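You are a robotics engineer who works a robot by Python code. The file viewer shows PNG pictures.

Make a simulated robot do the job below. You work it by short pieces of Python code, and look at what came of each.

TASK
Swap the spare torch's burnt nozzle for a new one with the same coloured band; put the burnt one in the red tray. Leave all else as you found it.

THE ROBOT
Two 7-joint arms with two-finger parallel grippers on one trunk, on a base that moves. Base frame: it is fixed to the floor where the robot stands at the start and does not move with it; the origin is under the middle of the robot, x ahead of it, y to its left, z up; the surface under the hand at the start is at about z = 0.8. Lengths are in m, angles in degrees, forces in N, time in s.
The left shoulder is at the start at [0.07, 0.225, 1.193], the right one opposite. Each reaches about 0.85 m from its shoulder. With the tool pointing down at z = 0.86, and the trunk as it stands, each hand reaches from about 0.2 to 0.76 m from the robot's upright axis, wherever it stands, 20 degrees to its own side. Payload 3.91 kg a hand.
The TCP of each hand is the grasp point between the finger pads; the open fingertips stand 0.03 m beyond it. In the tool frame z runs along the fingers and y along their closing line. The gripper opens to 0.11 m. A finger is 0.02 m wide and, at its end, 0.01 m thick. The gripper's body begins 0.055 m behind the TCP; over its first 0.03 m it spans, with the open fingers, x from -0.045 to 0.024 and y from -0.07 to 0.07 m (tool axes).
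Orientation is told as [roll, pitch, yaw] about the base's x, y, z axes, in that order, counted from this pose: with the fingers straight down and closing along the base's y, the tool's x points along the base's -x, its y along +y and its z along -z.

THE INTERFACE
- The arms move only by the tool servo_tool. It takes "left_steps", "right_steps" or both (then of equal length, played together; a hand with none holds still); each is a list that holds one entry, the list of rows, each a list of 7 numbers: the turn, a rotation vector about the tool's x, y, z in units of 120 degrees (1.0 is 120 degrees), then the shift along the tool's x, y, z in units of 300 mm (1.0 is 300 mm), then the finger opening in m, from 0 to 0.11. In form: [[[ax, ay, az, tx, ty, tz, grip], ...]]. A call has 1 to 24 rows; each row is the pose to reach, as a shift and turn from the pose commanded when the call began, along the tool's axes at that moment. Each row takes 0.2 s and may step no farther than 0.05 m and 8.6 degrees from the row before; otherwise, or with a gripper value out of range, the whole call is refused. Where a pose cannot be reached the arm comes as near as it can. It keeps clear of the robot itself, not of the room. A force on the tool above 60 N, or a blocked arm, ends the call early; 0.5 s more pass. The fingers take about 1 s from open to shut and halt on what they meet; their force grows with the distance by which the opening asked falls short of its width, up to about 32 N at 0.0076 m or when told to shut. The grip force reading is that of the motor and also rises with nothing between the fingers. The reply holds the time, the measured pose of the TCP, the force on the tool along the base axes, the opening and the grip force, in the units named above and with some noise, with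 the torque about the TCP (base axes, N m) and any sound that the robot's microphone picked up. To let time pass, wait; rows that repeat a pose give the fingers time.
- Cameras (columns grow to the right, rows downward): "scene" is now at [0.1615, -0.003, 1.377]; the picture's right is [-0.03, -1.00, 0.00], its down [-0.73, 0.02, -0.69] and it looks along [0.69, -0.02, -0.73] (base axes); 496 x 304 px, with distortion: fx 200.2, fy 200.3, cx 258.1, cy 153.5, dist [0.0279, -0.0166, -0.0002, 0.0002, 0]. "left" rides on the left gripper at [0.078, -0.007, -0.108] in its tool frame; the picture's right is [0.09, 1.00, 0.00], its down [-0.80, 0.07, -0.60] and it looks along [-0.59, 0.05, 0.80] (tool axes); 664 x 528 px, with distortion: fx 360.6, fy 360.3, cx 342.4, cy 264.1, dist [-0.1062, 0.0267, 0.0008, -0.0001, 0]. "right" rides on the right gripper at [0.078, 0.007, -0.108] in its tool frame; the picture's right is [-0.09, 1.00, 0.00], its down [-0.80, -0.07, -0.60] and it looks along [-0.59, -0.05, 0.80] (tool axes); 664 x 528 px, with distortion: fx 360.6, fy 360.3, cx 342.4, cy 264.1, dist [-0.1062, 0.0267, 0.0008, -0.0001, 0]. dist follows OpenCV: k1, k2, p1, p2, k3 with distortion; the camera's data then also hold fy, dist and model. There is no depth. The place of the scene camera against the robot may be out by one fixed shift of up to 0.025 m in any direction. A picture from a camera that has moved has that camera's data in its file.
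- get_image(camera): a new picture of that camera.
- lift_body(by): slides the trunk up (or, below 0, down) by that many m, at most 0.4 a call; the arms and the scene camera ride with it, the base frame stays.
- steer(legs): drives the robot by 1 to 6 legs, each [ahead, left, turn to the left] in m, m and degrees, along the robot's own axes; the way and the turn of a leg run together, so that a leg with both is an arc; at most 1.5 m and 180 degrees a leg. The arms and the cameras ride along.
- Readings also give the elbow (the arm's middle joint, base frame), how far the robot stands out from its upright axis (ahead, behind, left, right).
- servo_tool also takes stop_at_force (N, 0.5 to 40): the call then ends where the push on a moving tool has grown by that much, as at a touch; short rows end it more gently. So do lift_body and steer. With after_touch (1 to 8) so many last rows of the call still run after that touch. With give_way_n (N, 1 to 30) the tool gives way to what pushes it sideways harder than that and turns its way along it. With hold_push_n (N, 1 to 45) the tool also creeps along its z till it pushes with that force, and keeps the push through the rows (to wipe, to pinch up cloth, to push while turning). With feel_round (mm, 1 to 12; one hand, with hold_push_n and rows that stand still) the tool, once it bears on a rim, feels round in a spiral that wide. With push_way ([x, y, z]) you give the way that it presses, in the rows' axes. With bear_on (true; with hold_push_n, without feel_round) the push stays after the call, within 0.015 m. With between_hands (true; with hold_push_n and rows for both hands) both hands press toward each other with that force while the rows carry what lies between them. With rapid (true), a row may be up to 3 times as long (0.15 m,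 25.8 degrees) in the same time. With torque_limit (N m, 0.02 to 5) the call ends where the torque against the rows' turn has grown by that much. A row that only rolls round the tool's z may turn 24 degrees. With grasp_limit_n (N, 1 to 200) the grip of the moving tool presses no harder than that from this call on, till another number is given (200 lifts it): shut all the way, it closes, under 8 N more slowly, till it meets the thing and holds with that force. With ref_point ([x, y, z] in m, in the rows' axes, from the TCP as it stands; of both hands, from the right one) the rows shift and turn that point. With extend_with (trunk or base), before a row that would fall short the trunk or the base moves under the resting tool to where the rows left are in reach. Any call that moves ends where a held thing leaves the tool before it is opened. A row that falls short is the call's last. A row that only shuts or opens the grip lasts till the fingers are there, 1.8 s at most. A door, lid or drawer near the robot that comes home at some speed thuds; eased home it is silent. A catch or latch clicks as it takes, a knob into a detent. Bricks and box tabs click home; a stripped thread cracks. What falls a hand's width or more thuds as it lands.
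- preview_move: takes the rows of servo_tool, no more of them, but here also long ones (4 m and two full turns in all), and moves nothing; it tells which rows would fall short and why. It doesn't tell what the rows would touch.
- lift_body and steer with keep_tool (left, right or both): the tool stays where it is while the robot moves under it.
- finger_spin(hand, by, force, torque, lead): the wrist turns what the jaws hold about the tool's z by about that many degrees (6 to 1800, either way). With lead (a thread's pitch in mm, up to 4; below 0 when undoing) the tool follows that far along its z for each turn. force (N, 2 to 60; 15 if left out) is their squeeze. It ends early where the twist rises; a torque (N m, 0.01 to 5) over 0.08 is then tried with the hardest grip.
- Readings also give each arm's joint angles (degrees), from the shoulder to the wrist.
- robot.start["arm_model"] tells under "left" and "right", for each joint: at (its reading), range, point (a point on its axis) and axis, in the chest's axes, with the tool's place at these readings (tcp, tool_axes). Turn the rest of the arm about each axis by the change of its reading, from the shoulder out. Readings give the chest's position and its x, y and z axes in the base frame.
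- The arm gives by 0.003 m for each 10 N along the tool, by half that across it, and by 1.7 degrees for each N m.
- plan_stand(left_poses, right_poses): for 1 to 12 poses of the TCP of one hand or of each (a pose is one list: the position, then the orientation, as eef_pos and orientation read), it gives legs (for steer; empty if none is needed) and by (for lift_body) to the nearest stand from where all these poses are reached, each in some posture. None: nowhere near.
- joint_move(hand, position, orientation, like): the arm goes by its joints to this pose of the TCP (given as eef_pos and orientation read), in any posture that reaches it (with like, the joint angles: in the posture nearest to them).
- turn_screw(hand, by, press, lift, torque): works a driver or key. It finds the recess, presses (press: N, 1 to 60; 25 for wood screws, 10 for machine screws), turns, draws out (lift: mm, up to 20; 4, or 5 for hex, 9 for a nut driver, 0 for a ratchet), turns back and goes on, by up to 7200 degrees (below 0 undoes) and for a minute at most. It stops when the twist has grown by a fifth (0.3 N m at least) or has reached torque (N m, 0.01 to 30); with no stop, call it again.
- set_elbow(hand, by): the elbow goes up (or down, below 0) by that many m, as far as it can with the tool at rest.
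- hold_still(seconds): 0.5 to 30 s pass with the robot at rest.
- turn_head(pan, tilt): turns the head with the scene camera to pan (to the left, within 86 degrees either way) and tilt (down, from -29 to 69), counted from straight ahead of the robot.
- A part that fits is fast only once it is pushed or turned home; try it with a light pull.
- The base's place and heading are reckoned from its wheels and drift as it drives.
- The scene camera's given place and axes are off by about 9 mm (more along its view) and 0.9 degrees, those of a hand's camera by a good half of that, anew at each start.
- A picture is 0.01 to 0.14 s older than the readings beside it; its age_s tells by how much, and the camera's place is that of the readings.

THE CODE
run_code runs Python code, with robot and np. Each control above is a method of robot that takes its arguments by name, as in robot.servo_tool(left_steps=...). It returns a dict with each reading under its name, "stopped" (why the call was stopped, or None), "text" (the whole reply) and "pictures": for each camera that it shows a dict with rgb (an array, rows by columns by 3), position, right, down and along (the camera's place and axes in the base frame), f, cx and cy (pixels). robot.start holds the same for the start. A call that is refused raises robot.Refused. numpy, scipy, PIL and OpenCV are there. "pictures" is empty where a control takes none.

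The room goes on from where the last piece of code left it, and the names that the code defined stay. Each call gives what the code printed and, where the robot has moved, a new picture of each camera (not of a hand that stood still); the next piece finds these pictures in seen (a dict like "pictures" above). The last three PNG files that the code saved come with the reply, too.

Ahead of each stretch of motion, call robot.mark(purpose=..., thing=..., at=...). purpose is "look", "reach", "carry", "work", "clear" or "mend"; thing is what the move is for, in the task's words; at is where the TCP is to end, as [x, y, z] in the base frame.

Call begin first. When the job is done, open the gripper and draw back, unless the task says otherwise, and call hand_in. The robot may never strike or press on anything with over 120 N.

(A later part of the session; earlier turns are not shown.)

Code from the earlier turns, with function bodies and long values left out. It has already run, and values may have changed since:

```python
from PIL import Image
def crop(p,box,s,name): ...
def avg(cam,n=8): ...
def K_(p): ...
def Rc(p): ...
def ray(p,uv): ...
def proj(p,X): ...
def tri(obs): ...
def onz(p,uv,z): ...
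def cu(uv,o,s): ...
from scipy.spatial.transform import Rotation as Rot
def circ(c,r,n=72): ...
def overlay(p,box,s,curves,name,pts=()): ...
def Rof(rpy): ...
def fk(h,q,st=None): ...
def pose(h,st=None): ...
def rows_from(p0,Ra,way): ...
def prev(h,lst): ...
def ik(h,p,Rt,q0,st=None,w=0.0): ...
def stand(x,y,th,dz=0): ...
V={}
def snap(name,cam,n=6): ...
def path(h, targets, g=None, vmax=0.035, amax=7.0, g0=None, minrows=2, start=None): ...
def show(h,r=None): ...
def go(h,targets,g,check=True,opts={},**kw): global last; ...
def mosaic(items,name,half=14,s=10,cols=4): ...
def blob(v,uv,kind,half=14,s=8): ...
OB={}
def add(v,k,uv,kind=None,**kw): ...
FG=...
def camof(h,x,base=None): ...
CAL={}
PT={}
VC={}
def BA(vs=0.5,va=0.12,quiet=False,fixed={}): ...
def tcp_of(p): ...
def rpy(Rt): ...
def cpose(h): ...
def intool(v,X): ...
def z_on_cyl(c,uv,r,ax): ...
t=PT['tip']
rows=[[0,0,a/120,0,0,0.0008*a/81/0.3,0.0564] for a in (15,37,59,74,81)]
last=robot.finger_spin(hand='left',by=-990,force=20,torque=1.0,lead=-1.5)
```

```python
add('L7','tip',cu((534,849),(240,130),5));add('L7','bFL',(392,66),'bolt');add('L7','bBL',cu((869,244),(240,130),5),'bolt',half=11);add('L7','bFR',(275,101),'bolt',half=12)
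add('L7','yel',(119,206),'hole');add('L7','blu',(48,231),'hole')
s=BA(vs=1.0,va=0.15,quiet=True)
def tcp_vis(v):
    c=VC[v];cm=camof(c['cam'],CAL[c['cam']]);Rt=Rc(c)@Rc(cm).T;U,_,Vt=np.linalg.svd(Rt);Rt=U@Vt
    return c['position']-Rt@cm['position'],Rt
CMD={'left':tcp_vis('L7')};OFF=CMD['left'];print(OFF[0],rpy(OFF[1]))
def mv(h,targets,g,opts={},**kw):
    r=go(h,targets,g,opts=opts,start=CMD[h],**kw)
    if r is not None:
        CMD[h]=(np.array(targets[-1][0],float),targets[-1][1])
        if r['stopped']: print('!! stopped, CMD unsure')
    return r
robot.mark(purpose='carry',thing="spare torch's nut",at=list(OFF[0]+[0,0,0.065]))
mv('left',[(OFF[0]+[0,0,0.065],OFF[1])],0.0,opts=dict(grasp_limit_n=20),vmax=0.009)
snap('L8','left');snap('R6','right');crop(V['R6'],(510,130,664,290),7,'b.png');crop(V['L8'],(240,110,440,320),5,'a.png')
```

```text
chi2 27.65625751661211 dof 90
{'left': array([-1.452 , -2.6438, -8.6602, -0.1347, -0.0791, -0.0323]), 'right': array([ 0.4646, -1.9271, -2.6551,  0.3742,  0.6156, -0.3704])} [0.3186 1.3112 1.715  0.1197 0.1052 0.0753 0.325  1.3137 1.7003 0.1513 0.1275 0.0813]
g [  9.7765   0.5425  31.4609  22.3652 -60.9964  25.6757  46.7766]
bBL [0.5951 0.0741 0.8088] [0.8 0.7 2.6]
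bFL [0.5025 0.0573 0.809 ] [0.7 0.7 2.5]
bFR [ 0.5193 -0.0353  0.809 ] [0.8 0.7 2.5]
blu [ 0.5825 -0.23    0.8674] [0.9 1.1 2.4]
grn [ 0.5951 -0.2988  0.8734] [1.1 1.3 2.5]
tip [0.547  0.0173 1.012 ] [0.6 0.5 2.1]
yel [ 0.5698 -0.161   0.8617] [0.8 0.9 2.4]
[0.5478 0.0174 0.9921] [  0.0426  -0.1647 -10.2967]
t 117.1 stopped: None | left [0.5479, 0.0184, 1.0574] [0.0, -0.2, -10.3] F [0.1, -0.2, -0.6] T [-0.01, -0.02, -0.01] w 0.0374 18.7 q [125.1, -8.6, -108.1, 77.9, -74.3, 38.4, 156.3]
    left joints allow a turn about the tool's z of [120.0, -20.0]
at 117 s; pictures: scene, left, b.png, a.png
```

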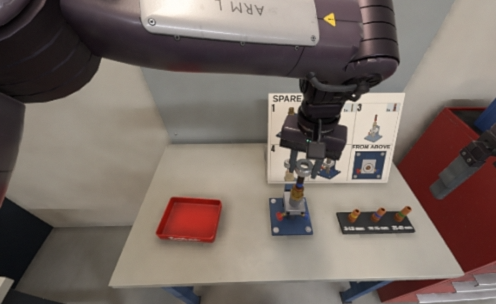

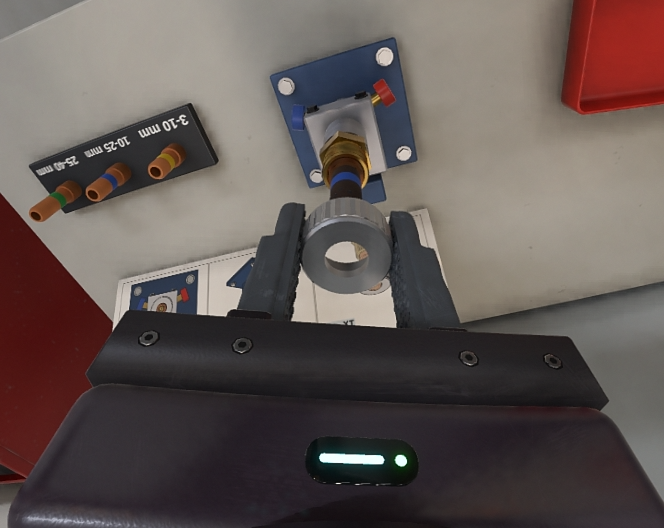

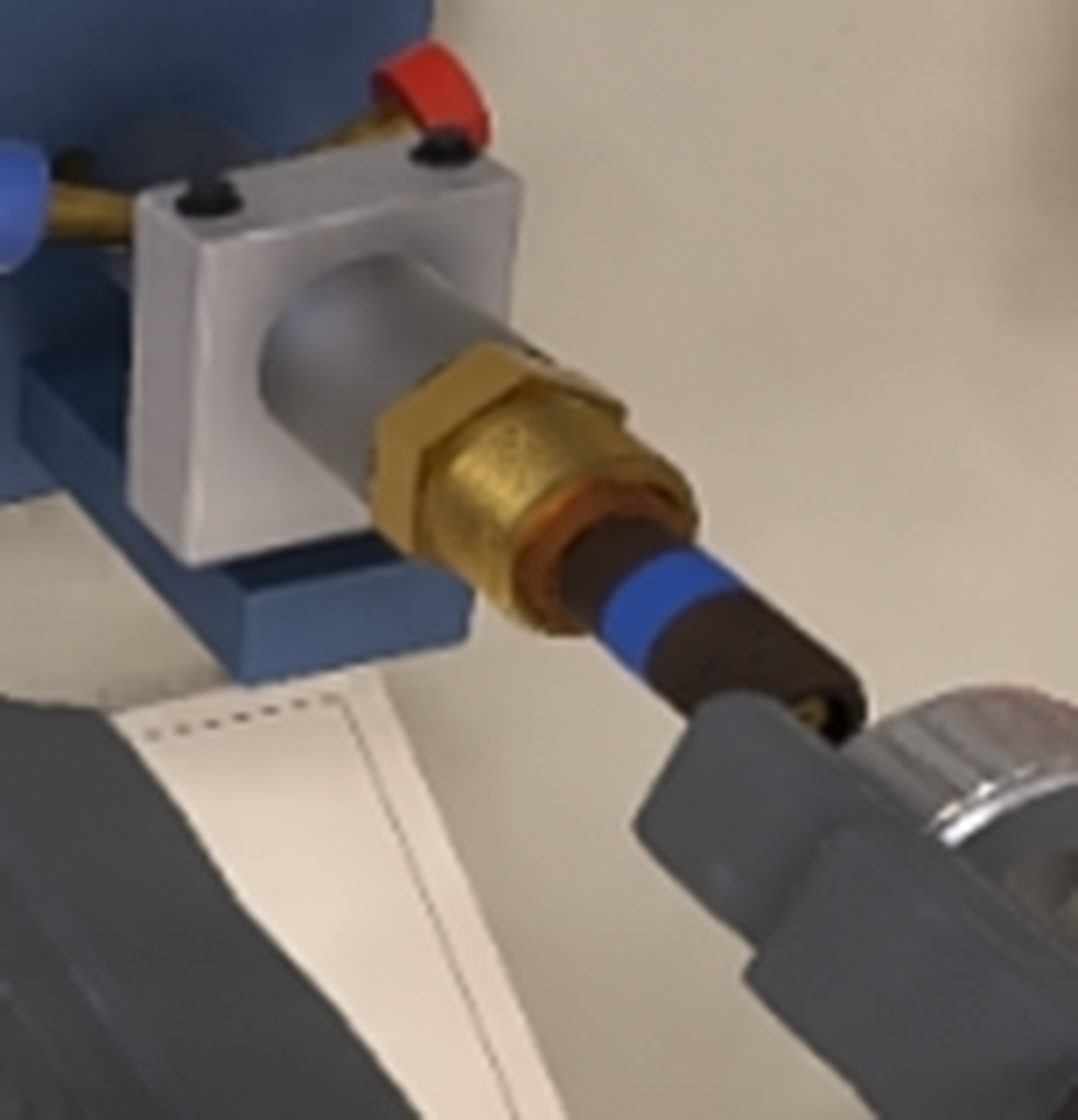

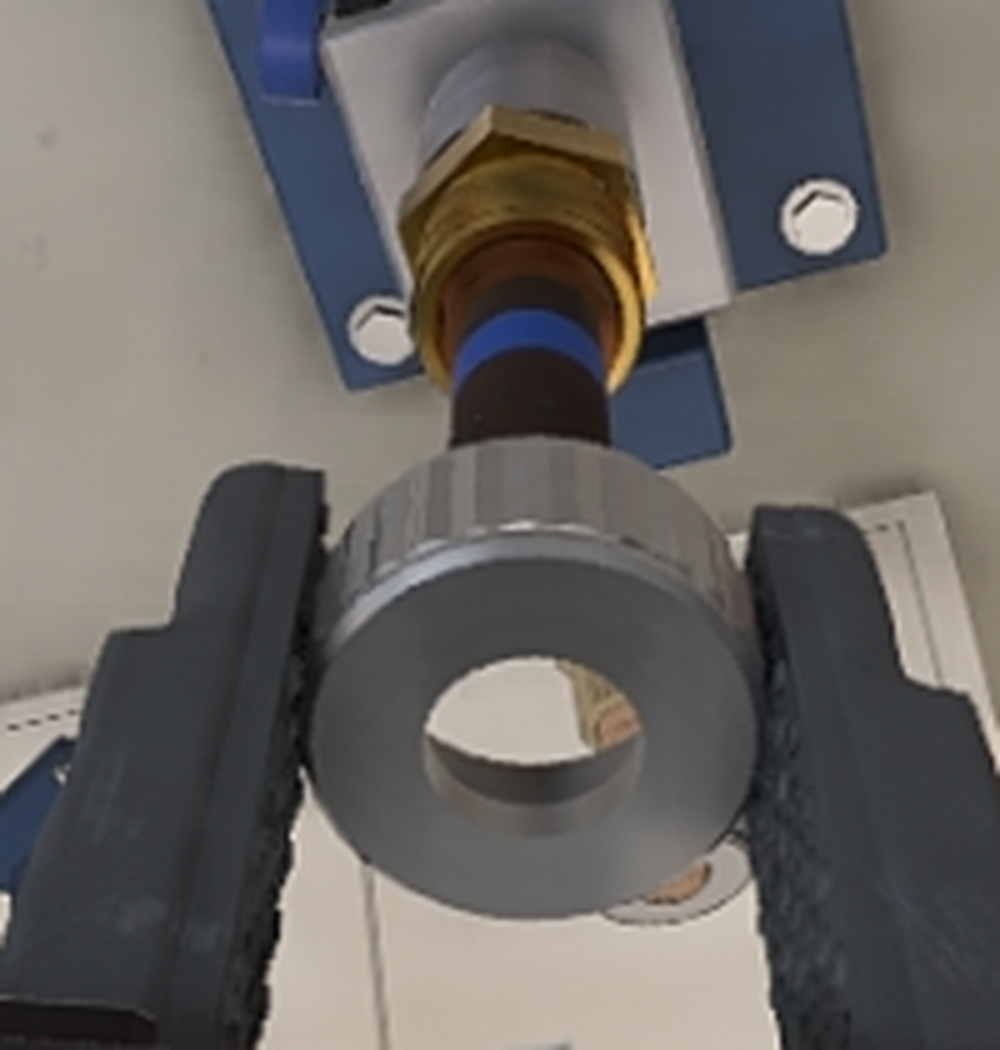

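```python
PARK=np.array([0.52,0.54,1.06])
robot.mark(purpose='carry',thing="spare torch's nut",at=list(PARK))
r=mv('left',[(PARK,OFF[1])],0.0,vmax=0.04)
if r: snap('L9','left')
for P_ in [[0.51,-0.07,1.13,0,0,30],[0.547,0.017,1.06,0,0,55],[0.547,0.017,1.015,0,0,55],[0.547,0.017,1.10,0,0,55],[0.49,0.29,1.0,0,0,70],[0.49,0.29,.86,0,0,70],[0.49,0.29,.86,0,-25,70],[0.5825,-0.23,.96,0,0,10],[0.5825,-0.23,.87,0,0,10],[0.5825,-0.23,1.05,0,0,10],[0.57,-0.12,1.1,0,0,30]]:
    q,e,m=ik('right',np.array(P_[:3]),Rof(P_[3:]),np.array([130,30,-126,100,-70,30,115.]),last,w=1);print(P_,q.round(),round(e,1),round(m))
```

```text
t 121.3 stopped: None | left [0.5159, 0.541, 1.0603] [0.0, -0.2, -10.3] F [-0.7, -0.3, -0.9] T [0.01, 0.0, 0.0] w 0.0374 18.8 q [142.7, 48.3, -147.6, 85.0, -79.5, 32.9, 92.8]
    left joints allow a turn about the tool's z of [260.0, -80.0]
[0.51, -0.07, 1.13, 0, 0, 30] [ 154.   39. -127.  118.  -77.   45.  137.] 0.0 7
[0.547, 0.017, 1.06, 0, 0, 55] [ 136.   26. -123.  108.  -68.   36.  122.] 0.0 16
[0.547, 0.017, 1.015, 0, 0, 55] [ 129.   27. -122.  109.  -67.   29.  123.] 0.0 17
[0.547, 0.017, 1.1, 0, 0, 55] [ 142.   24. -124.  106.  -69.   43.  120.] 0.0 15
[0.49, 0.29, 1.0, 0, 0, 70] [ 121.  -22. -115.   68.  -65.   41.  122.] 0.0 1
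[0.49, 0.29, 0.86, 0, 0, 70] [  94.  -23. -111.   57.  -72.   15.  112.] 0.0 0
[0.49, 0.29, 0.86, 0, -25, 70] [ 79.   1. -95.  86. -59. -19. 108.] 0.0 24
[0.5825, -0.23, 0.96, 0, 0, 10] [ 126.   66. -129.  107.  -81.   12.  127.] 0.0 3
[0.5825, -0.23, 0.87, 0, 0, 10] [ 102.   67. -116.  103.  -75.    1.  124.] 0.0 9
[0.5825, -0.23, 1.05, 0, 0, 10] [ 148.   58. -141.  106.  -84.   26.  126.] 0.0 0
[0.57, -0.12, 1.1, 0, 0, 30] [ 149.   42. -135.  109.  -77.   38.  124.] 0.0 7
at 121 s; pictures: scene, left
```

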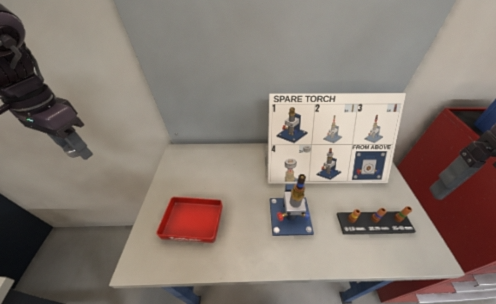

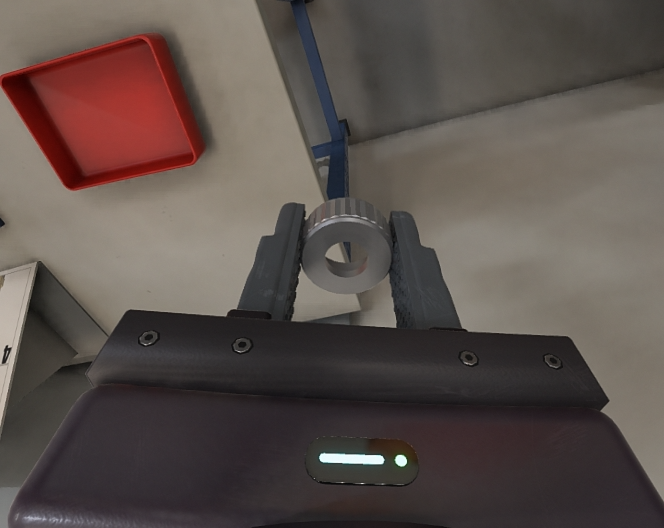

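```python
q0=np.array(last['right_joint angles'])
for P_ in [[0.51,-0.07,1.14,0,0,30],[0.50,-0.09,1.14,0,0,30]]:
    q1,e,m=ik('right',np.array(P_[:3]),Rof(P_[3:]),np.array([150,39,-126,118,-77,45,137.]),last,w=1);print(q1.round(),e,m)
for u in np.linspace(0,1,11):
    a,b,J=fk('right',q0+(q1-q0)*u,last);print(round(u,1),a.round(3),b[:,2].round(2),J[3].round(2))
prev('right',[([0.5,-0.09,1.14],30),([0.547,0.017,1.06],55)])
```

```text
[ 156.   38. -128.  117.  -77.   47.  136.] 0.006017832842146616 6.759843004212513
[ 158.   42. -129.  120.  -79.   46.  134.] 0.00700846553177476 4.6481647084573865
0.0 [ 0.456 -0.222  1.156] [ 0. -0. -1.] [ 0.2  -0.38  1.4 ]
0.1 [ 0.455 -0.238  1.149] [ 0.05  0.21 -0.98] [ 0.18 -0.42  1.35]
0.2 [ 0.459 -0.232  1.136] [ 0.06  0.4  -0.91] [ 0.18 -0.44  1.29]
0.3 [ 0.467 -0.206  1.125] [ 0.04  0.55 -0.83] [ 0.2  -0.46  1.24]
0.4 [ 0.475 -0.167  1.121] [-0.03  0.65 -0.76] [ 0.23 -0.46  1.21]
0.5 [ 0.477 -0.123  1.121] [-0.12  0.67 -0.73] [ 0.28 -0.45  1.2 ]
0.6 [ 0.475 -0.083  1.124] [-0.2   0.62 -0.76] [ 0.32 -0.43  1.21]
0.7 [ 0.471 -0.055  1.124] [-0.23  0.52 -0.82] [ 0.35 -0.41  1.25]
0.8 [ 0.471 -0.045  1.122] [-0.21  0.37 -0.91] [ 0.37 -0.39  1.29]
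0.9 [ 0.482 -0.057  1.124] [-0.12  0.19 -0.97] [ 0.36 -0.36  1.35]
1.0 [ 0.5  -0.09  1.14] [-0.  0. -1.] [ 0.32 -0.33  1.4 ]
right right hand would fall short: row 2 (row 2: joint 2, 5 at its end (1 is at the shoulder); short by 0.02 m and 3.0 degrees; another posture of the arm reaches the last pose; with extend_with the robot looks for a place from which the rows are in reach)
at 121 s; pictures: scene
```

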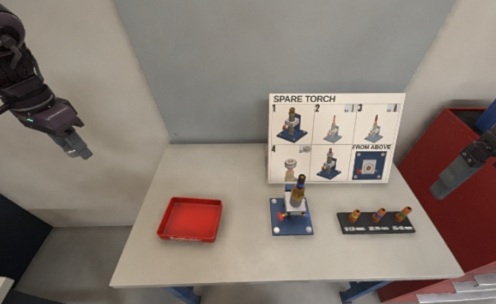

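```python
robot.mark(purpose='reach',thing="burnt nozzle",at=[0.547,0.017,1.065])
last=robot.joint_move(hand='right',position=[0.51,-0.065,1.125],orientation=[0,0,30],like=[153,38,-127,117,-76,45,137]);show('right')
snap('R7','right');Image.fromarray(V['R7']['rgb']).save('a.png')
CMD['right']=(np.array([0.51,-0.065,1.125]),Rof([0,0,30]))
if not last['stopped'] and np.linalg.norm(pose('right')[0]-CMD['right'][0])<0.005:
    mv('right',[([0.547,0.0172,1.065],Rof([0,0,55]))],0.04,g0=0.11,vmax=0.028)
    snap('R8','right')
```

```text
Traceback (most recent call last):
  File "code26", line 3, in <module>
    last=robot.joint_move(hand='right',position=[0.51,-0.065,1.125],orientation=[0,0,30],like=[153,38,-127,117,-76,45,137]);show('right')
Refused: it found no way there; nothing moved
at 121 s; pictures: scene
```

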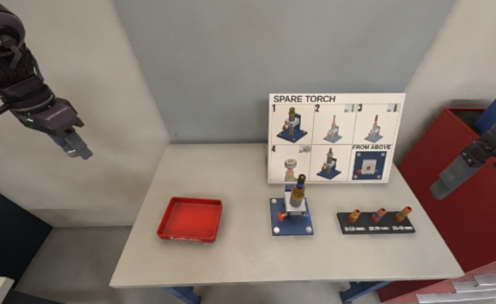

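```python
done=False
for P_ in [[0.53,-0.05,1.115,0,0,40],[0.52,-0.06,1.10,0,0,45],[0.53,-0.03,1.11,0,0,55],[0.51,-0.08,1.08,0,0,45],[0.547,0.017,1.115,0,0,55]]:
    q1,e,m=ik('right',np.array(P_[:3]),Rof(P_[3:]),np.array([150,39,-126,118,-77,45,137.]),last,w=1)
    zs=[fk('right',q0+(q1-q0)*u,last)[0] for u in np.linspace(0,1,21)]
    print(P_,q1.round(),round(m),'lowest',min(zs,key=lambda a:a[2]))
    try:
        last=robot.joint_move(hand='right',position=P_[:3],orientation=P_[3:],like=[float(x) for x in q1]);show('right');done=True;break
    except robot.Refused as ex: print('refused',ex)
if done:
    snap('R7','right');CMD['right']=(np.array(P_[:3]),Rof(P_[3:]))
```

```text
[0.53, -0.05, 1.115, 0, 0, 40] [ 149.   35. -127.  114.  -74.   43.  129.] 10 lowest [ 0.504  -0.019   1.1022]
refused it found no way there; nothing moved
[0.52, -0.06, 1.1, 0, 0, 45] [ 148.   39. -126.  118.  -74.   40.  125.] 10 lowest [ 0.4963 -0.0293  1.0906]
refused it found no way there; nothing moved
[0.53, -0.03, 1.11, 0, 0, 55] [ 147.   32. -125.  113.  -72.   43.  117.] 12 lowest [ 0.5024 -0.001   1.0996]
refused it found no way there; nothing moved
[0.51, -0.08, 1.08, 0, 0, 45] [ 147.   44. -127.  122.  -76.   36.  124.] 8 lowest [ 0.4895 -0.0492  1.0735]
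refused it found no way there; nothing moved
[0.547, 0.017, 1.115, 0, 0, 55] [ 145.   23. -124.  105.  -69.   45.  119.] 15 lowest [0.5138 0.0419 1.104 ]
refused it found no way there; nothing moved
at 121 s; pictures: scene
```

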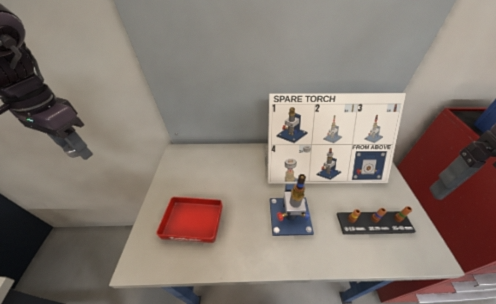

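```python
q1,e,m=ik('right',np.array([0.51,-0.065,1.125]),Rof([0,0,30]),np.array([150,39,-126,118,-77,45,137.]),last,w=1)
p0,Ra=pose('right');off=p0-fk('right',q0,last)[0]
def jway(n): 
    return [(fk('right',q0+(q1-q0)*u,last)[0]+off*(1-u),fk('right',q0+(q1-q0)*u,last)[1],0.06) for u in np.linspace(0,1,n+1)[1:]]
tail=[([0.53,-0.02,1.1],Rof([0,0,45]),.04),([0.547,0.017,1.065],Rof([0,0,55]),.04),([0.547,0.017,1.015],Rof([0,0,55]),.04),([0.547,0.017,1.1],Rof([0,0,55]),.04),([0.5,0.2,1.0],Rof([0,-10,65]),.04),([0.49,0.29,.86],Rof([0,-25,70]),.04)]
print(robot.preview_move(right_steps=[rows_from(p0,Ra,jway(18)+tail)])['text'])
print(robot.preview_move(right_steps=[rows_from(p0,Ra,tail)])['text'])
print(robot.preview_move(right_steps=[rows_from(p0,Ra,jway(18))]).keys())
```

```text
right hand would fall short: row 20, 21, 22, 23, 24 (row 20: joint 2, 5 at its end (1 is at the shoulder); short by 0.024 m and 4.0 degrees; another posture of the arm reaches the last pose; with extend_with the robot looks for a place from which the rows are in reach)
right hand would fall short: row 2, 3, 4, 5, 6 (row 2: joint 2, 5 at its end (1 is at the shoulder); short by 0.024 m and 4.0 degrees; another posture of the arm reaches the last pose; with extend_with the robot looks for a place from which the rows are in reach)
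dict_keys(['stopped', 'text', 'every row is in reach', 'pictures'])
at 121 s; pictures: scene
```

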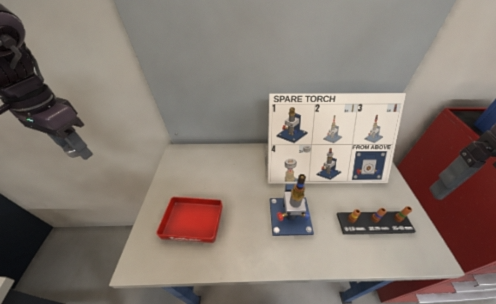

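```python
P_=[0.547,0.017,1.14,0,0,55]
prev('right',[(P_[:3],55)])
try:
    last=robot.joint_move(hand='right',position=P_[:3],orientation=P_[3:]);show('right');done=True
except robot.Refused as ex: print('refused',ex)
```

```text
right right hand would fall short: row 1 (row 1: joint 2, 5 at its end (1 is at the shoulder); short by 0.043 m and 9.0 degrees; another posture of the arm reaches the last pose; with extend_with the robot looks for a place from which the rows are in reach)
refused it found no way there; nothing moved
at 121 s; pictures: scene
```

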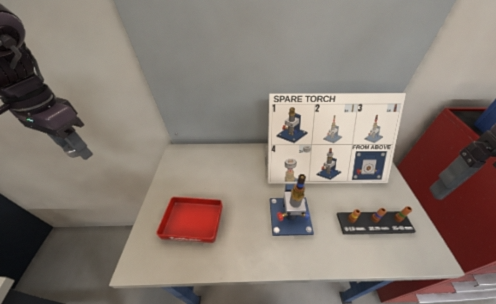

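```python
robot.mark(purpose='reach',thing="burnt nozzle",at=[0.547,0.017,1.065])
done=False
for u in [0.7,0.55,0.4,0.2]:
    qm=q0+(q1-q0)*u;a,b,_=fk('right',qm,last)
    try:
        last=robot.joint_move(hand='right',position=[float(x) for x in a],orientation=[float(x) for x in rpy(b)],like=[float(x) for x in qm]);print(u,qm.round(),a,rpy(b));show('right');done=True;break
    except robot.Refused as ex: print(u,'refused',ex)
```

```text
0.7 [111.  67. -84. 121. -79.  46. 139.] [ 0.477  -0.0401  1.1176] [35.575  -2.2016 27.8226]
t 125.7 stopped: None | right [0.4781, -0.0409, 1.1181] [35.6, -2.1, 27.5] F [0.1, -0.1, -0.7] T [0.05, 0.0, 0.0] w 0.1099 0.0 q [112.7, 67.9, -85.3, 122.2, -77.7, 46.3, 140.2]
at 126 s; pictures: scene, right
```

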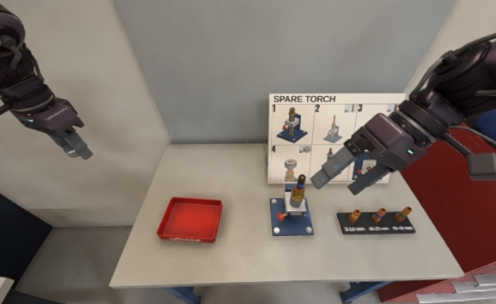

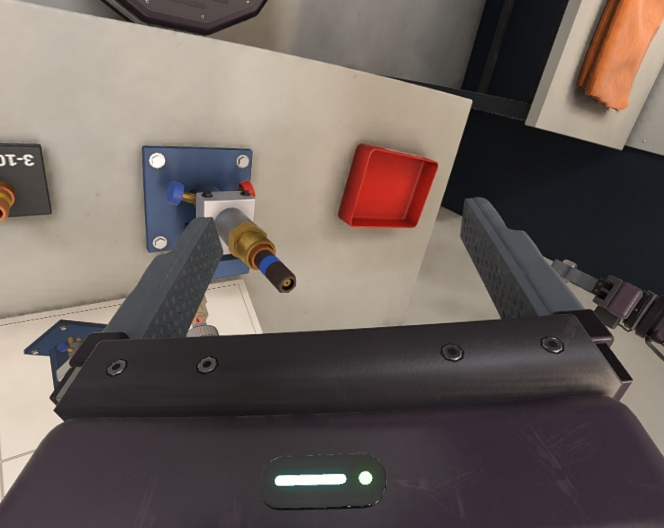

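```python
snap('R7','right');CMD['right']=(a.copy(),Rot.from_matrix(b).as_matrix())
tail=[([0.547,0.017,1.07],Rof([0,0,55]),.04),([0.547,0.017,1.015],Rof([0,0,55]),.04),([0.547,0.017,1.09],Rof([0,0,55]),.04),([0.5,0.2,1.0],Rof([0,-20,70]),.04),([0.49,0.29,.86],Rof([0,-30,75]),.04),([0.45,0.2,1.0],Rof([0,-20,70]),.04),([0.42,0.0,1.05],Rof([0,0,45]),.04),([0.5825,-0.23,.95],Rof([0,0,10]),.04),([0.5825,-0.23,.87],Rof([0,0,10]),.04),([0.5825,-0.23,.97],Rof([0,0,10]),.04),([0.56,-0.08,1.09],Rof([0,0,40]),.04),([0.547,0.017,1.09],Rof([0,0,55]),.04)]
txt=robot.preview_move(right_steps=[rows_from(*CMD['right'],tail)])['text'];print(txt)
r=mv('right',[([0.547,0.0173,1.068],Rof([0,0,55]))],0.04,g0=0.11,vmax=0.025,amax=5)
if r: snap('R8','right')
```

```text
every row is in reach
t 128.1 stopped: None | right [0.5466, 0.0172, 1.0695] [0.1, -0.1, 55.0] F [-1.2, -0.4, -0.4] T [-0.04, 0.01, -0.01] w 0.04 0.1 q [134.9, 27.6, -118.3, 108.4, -72.5, 35.1, 121.2]
    right joints allow a turn about the tool's z of [50.0, -300.0]
at 128 s; pictures: scene, right
```

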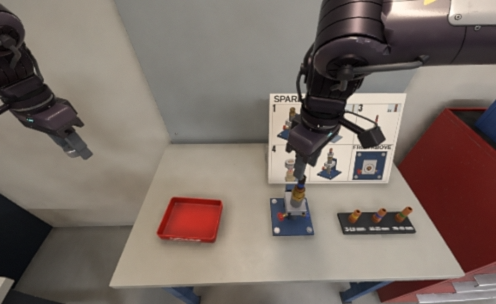

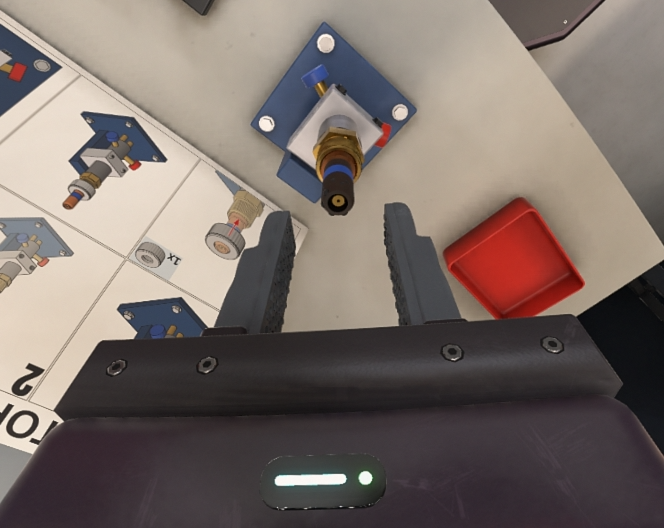

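```python
for v,k,uv,kind,hf in [('R7','tip',(287,283),'brass',10),('R7','bFR',(157,160),'bolt',10),('R7','bFL',(243,161),'bolt',8),('R7','bBR',(160,242),'bolt',9),
 ('R8','tip',(338,201),'brass',10),('R8','bFR',(326,43),'bolt',10),('R8','bFL',(400,112),'bolt',9),('R8','bBR',(267,123),'bolt',9),
 ('L8','bFR',(286,86),'bolt',11),('L8','bFL',(384,56),'bolt',11),('L8','bBL',(403,153),'bolt',9),('L8','yel',(155,173),'hole',12),('L8','blu',(92,195),'hole',12),('L8','grn',(35,216),'hole',12)]:
    add(v,k,uv,kind,half=hf)
add('L8','bBR',cu((383,330),(240,110),5))
mosaic([(v,k,uv) for (v,k),uv in OB.items() if v in('R7','R8','L8')]+[('R8','f',(290,210)),('R8','f',(385,203))],'a.png',cols=5)
crop(V['R8'],(270,90,410,240),7,'b.png')
```

```text
at 128 s; pictures: a.png, b.png
```

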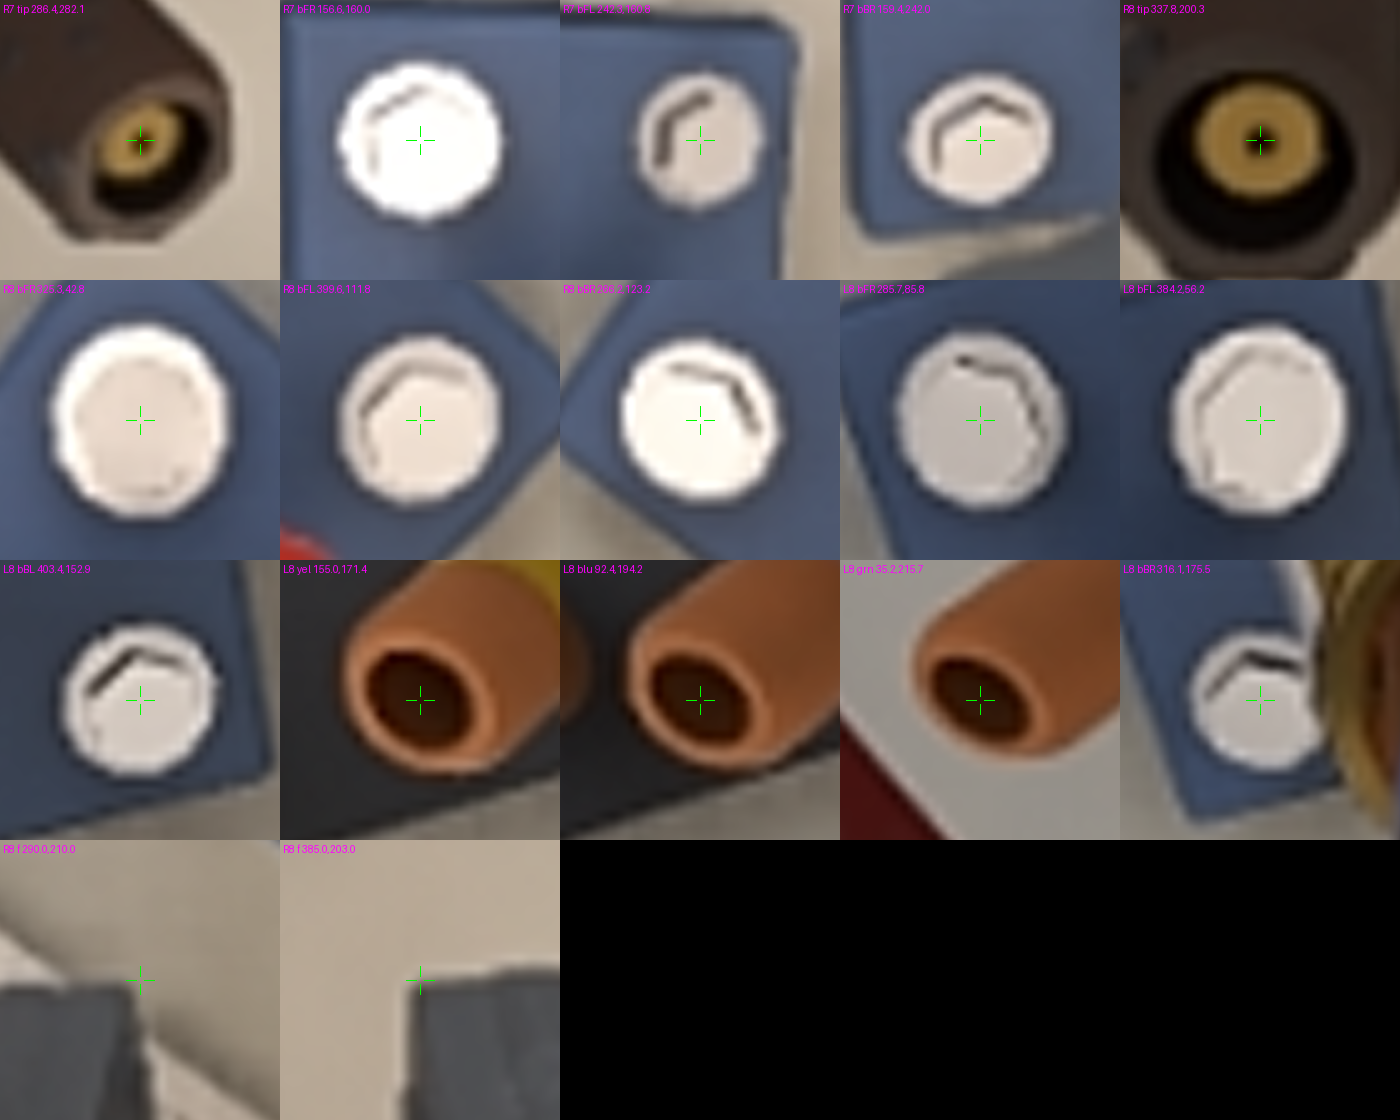

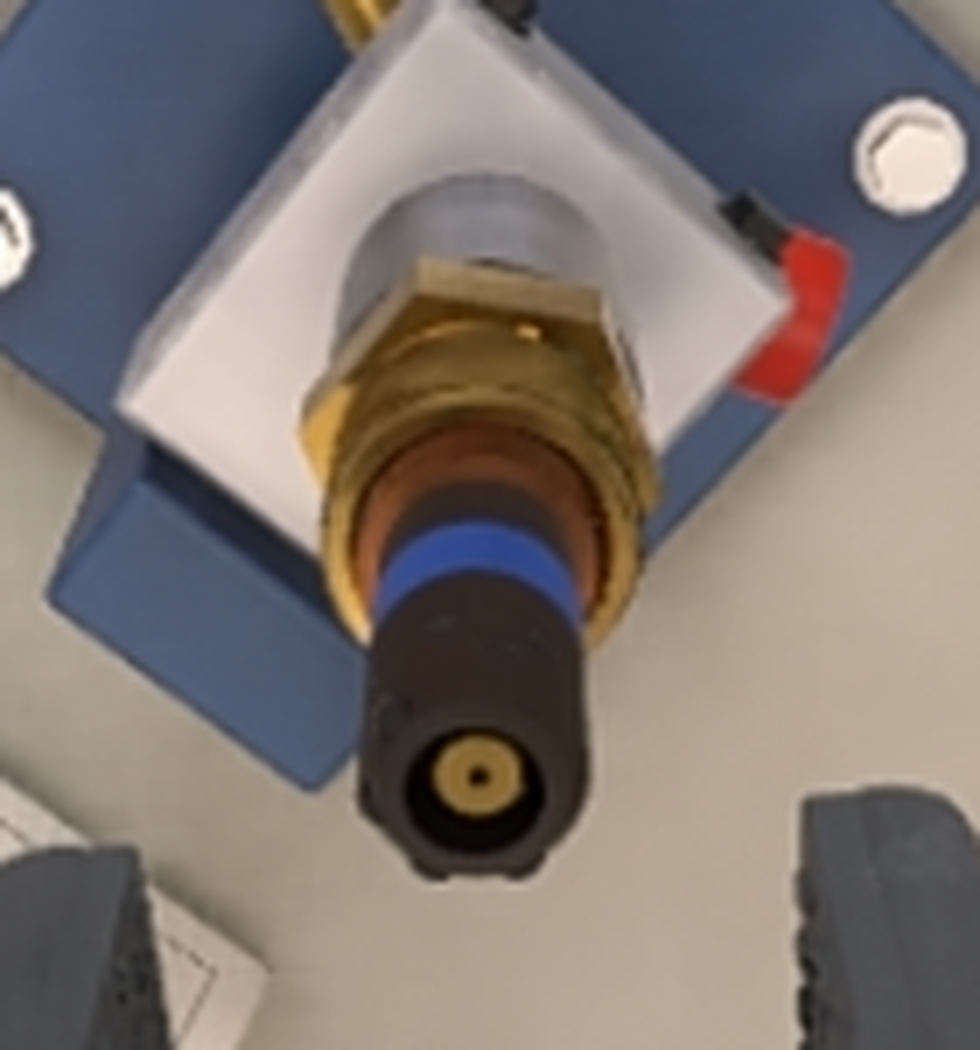

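```python
FG.append(('right',0.040,(289.2,210.3),(383.9,203.5)))
s=BA(vs=0.8,va=0.12,quiet=True)
t=PT['tip']
print('tip in tool',intool('R8',t),intool('R8',t-[0,0,.04]));a,b=tcp_vis('R8');print(a,rpy(b))
VC['L9']=camof('left',CAL['left'],V['L9'])
for l1,l9,r7 in [((360,99),(-1,77),(358,143)),((507,102),(158,32),(438,162)),((490,205),(199,162),(417,227)),((358,205),(69,191),(338,221))]:
    print(tri([(VC['L1'],l1),(VC['L9'],l9)]))
n=PT['blu']
cs=[circ([n[0],n[1],z],r) for z,r in [(n[2],.0065),(0.826,.0105),(0.812,.0105),(n[2]-.022,.008),(n[2]-.0325,.008)]]
overlay(VC['L6'],(15,150,165,250),8,cs,'a.png')
cs=[circ([t[0],t[1],z],r) for z,r in [(t[2]+.002,.0065),(t[2]+.002-.041,.0105),(0.969,.0135),(t[2]+.002-.022,.008),(t[2]+.002-.0325,.008)]]
overlay(VC['R7'],(200,195,310,305),9,cs,'b.png')
```

```text
chi2 37.769860653732664 dof 123
{'left': array([-1.3874, -2.2594, -9.4251, -0.1362, -0.102 , -0.0354]), 'right': array([ 0.4146, -1.512 , -3.429 ,  0.397 ,  0.6255, -0.3845])} [0.2555 0.9281 1.134  0.0947 0.087  0.0692 0.2533 0.9313 1.1314 0.102  0.0971 0.0723]
g [  9.7556   0.6466  30.9178  22.6198 -61.9299  25.6291  46.6924]
bBL [0.595  0.0742 0.8097] [0.6 0.5 1.8]
bBR [ 0.6114 -0.0186  0.8107] [0.8 0.5 2.1]
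bFL [0.5024 0.0573 0.8099] [0.5 0.4 1.7]
bFR [ 0.5192 -0.0353  0.81  ] [0.5 0.4 1.7]
blu [ 0.5825 -0.2301  0.8684] [0.7 0.9 1.7]
grn [ 0.5951 -0.299   0.8743] [0.9 1.1 1.8]
tip [0.5469 0.0174 1.0129] [0.4 0.3 1.4]
yel [ 0.5697 -0.1611  0.8626] [0.6 0.7 1.6]
tip in tool [ 0.0006 -0.0001  0.0559] [ 0.0006 -0.0002  0.0959]
[0.5472 0.0179 1.0688] [ 0.0463 -0.0418 55.0168]
(array([0.4419, 0.2235, 0.8246]), [np.float64(2.93), np.float64(2.93)])
(array([0.4287, 0.3865, 0.818 ]), [np.float64(2.37), np.float64(2.37)])
(array([0.5444, 0.3964, 0.8385]), [np.float64(0.81), np.float64(0.81)])
(array([0.5627, 0.2348, 0.8295]), [np.float64(0.27), np.float64(0.27)])
at 128 s; pictures: a.png, b.png
```

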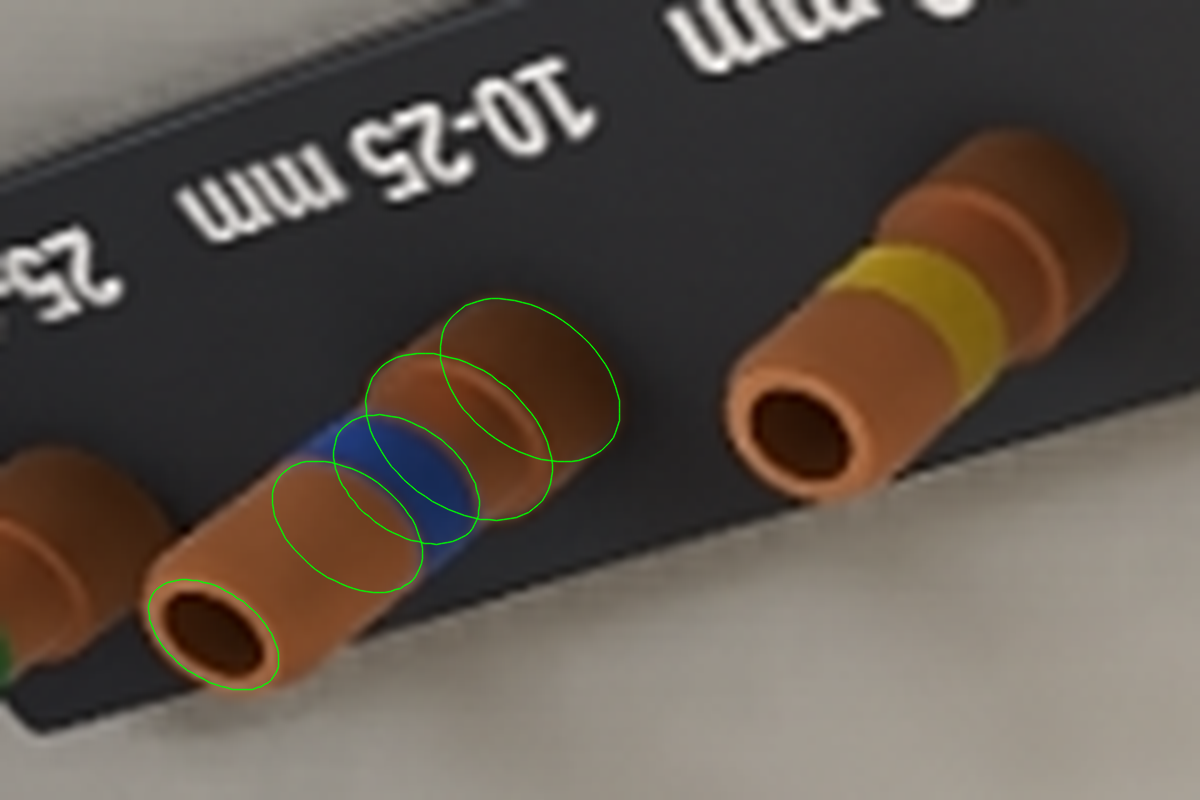

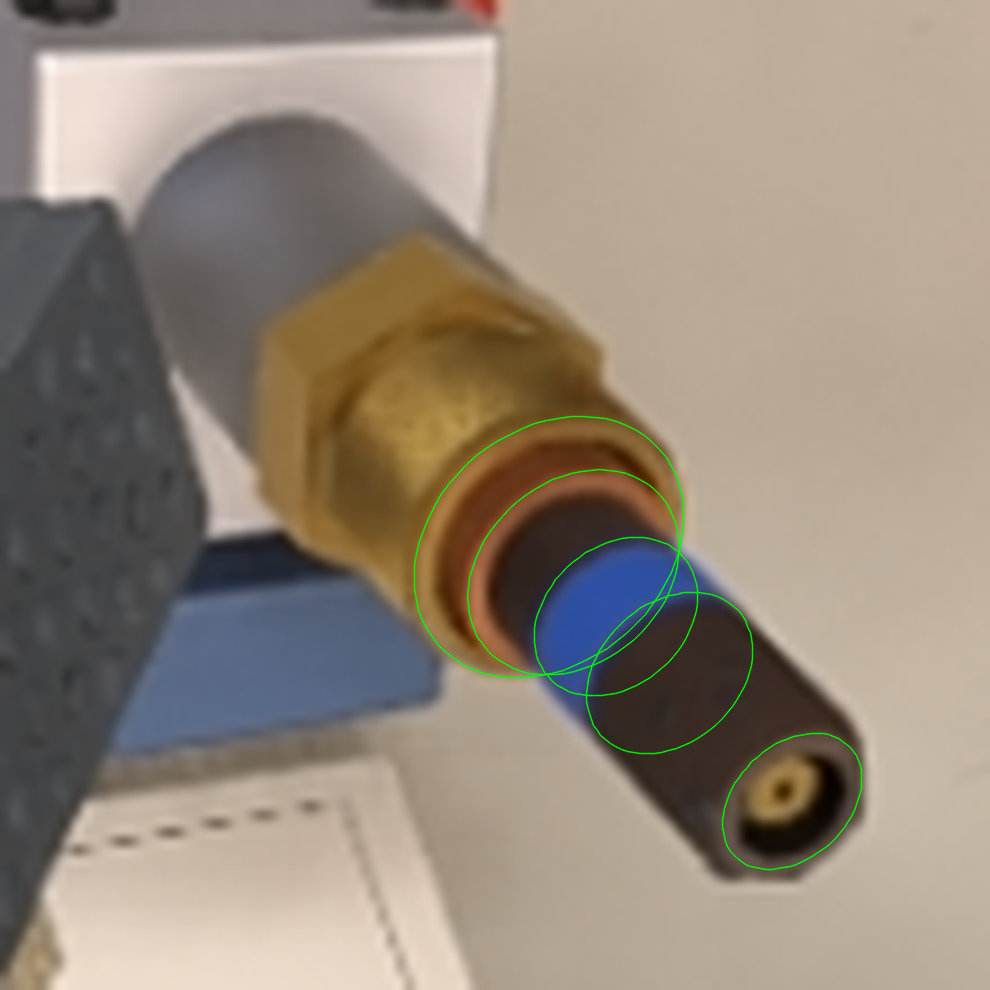

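```python
CMD['right']=tcp_vis('R8');AX=PT['tip'][:2].copy();RT=Rof([0,0,55])
robot.mark(purpose='reach',thing="burnt nozzle",at=[*AX,1.016])
mv('right',[([*AX,1.016],RT)],0.03,g0=0.04,vmax=0.018)
snap('R9','right')
def still(h,g,n=1,**o):
    global last
    last=robot.servo_tool(**{h+'_steps':[[[0,0,0,0,0,0,g]]*n]},**o);show(h)
if not last['stopped'] and np.linalg.norm(last['right_wrist_force'])<3:
    still('right',0.0,grasp_limit_n=18)
    snap('R10','right')
crop(V['R9'],(260,130,420,330),5,'a.png');crop(V['R10'],(260,130,420,330),5,'b.png')
```

```text
t 129.4 stopped: None | right [0.5472, 0.0179, 1.015] [0.0, 0.3, 55.0] F [0.3, -0.3, -0.4] T [-0.01, 0.0, 0.02] w 0.0298 0.0 q [129.3, 27.5, -120.6, 110.4, -68.1, 28.3, 123.7]
    right joints allow a turn about the tool's z of [50.0, -300.0]
t 130.8 stopped: None | right [0.5469, 0.019, 1.0158] [0.1, 0.4, 55.1] F [-0.2, -0.4, -0.3] T [0.0, 0.01, -0.01] w 0.0163 16.5 q [129.2, 27.5, -120.6, 110.1, -68.2, 28.5, 123.5]
    left_mean force [0.07, -0.1, -0.92]
    right_mean force [0.08, -0.01, 0.25]
    right joints allow a turn about the tool's z of [50.0, -300.0]
at 131 s; pictures: scene, right, a.png, b.png
```

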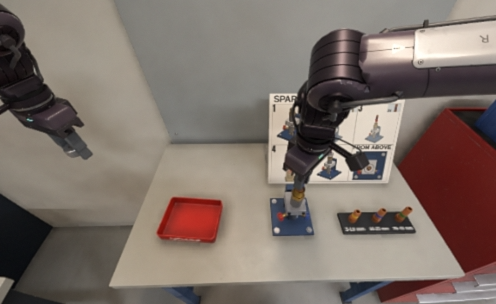

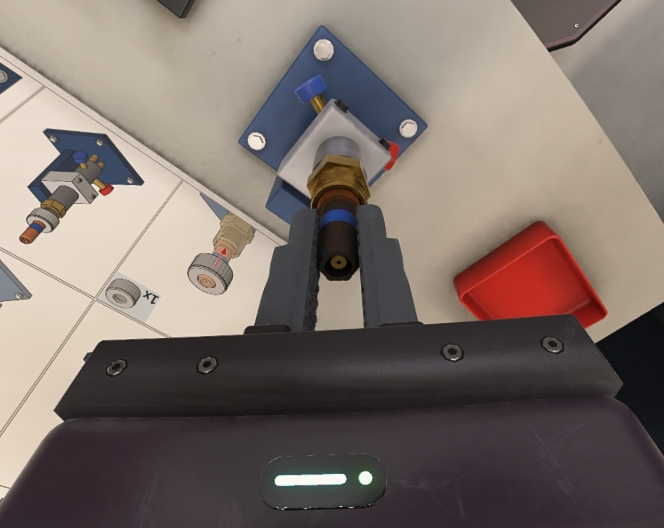

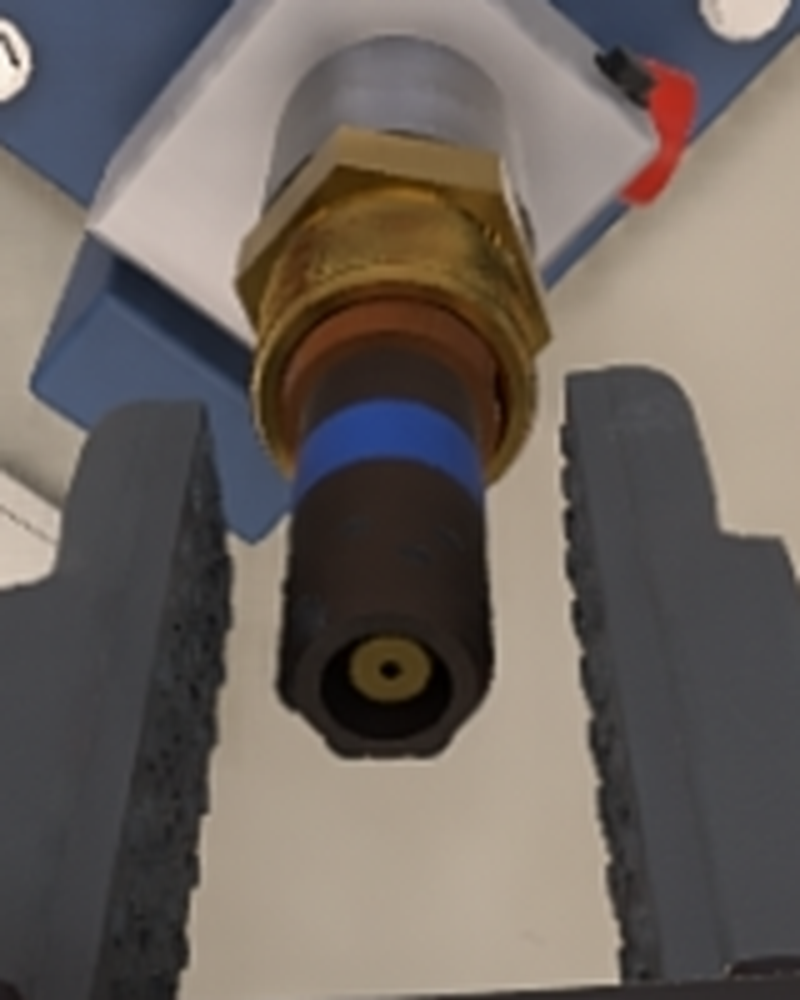

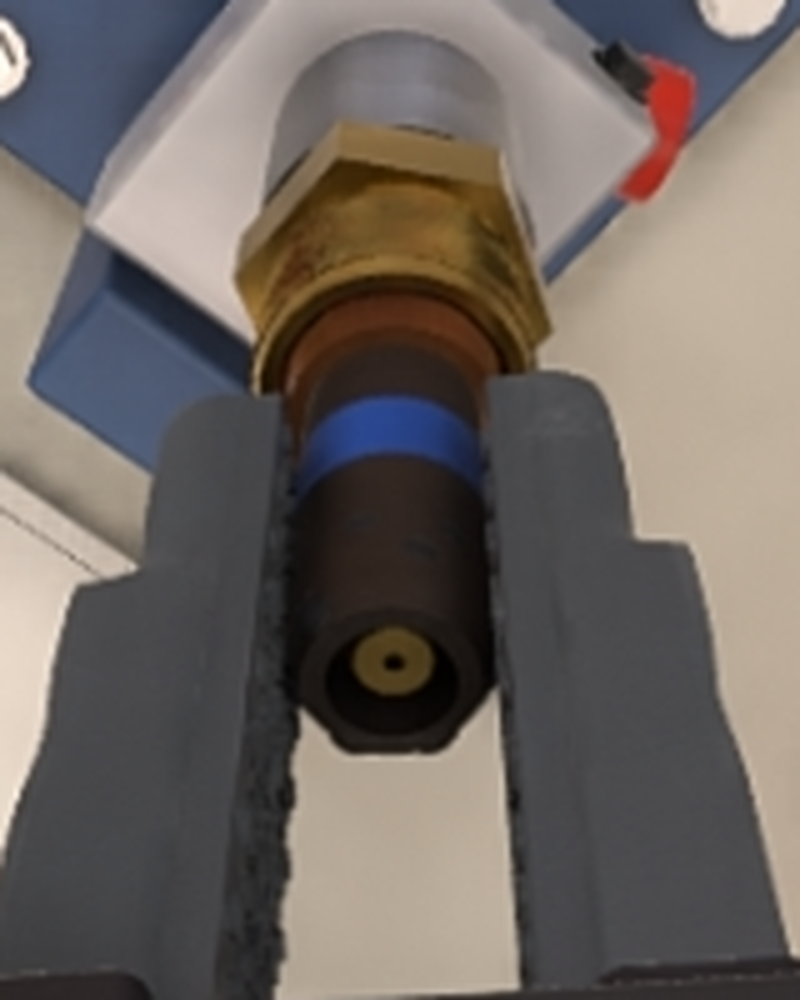

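```python
robot.mark(purpose='carry',thing="burnt nozzle",at=[*AX,1.09])
mv('right',[([*AX,1.028],RT)],0.0,vmax=0.005,opts=dict(stop_at_force=12))
snap('R11','right');crop(V['R11'],(260,130,420,330),5,'a.png')
```

```text
t 131.9 stopped: None | right [0.547, 0.0185, 1.0265] [0.1, 0.3, 55.1] F [0.9, 0.1, 0.2] T [0.03, -0.01, -0.03] w 0.0163 16.4 q [130.3, 27.6, -119.9, 109.8, -69.3, 30.0, 123.0]
    right joints allow a turn about the tool's z of [50.0, -300.0]
at 132 s; pictures: scene, right, a.png
```

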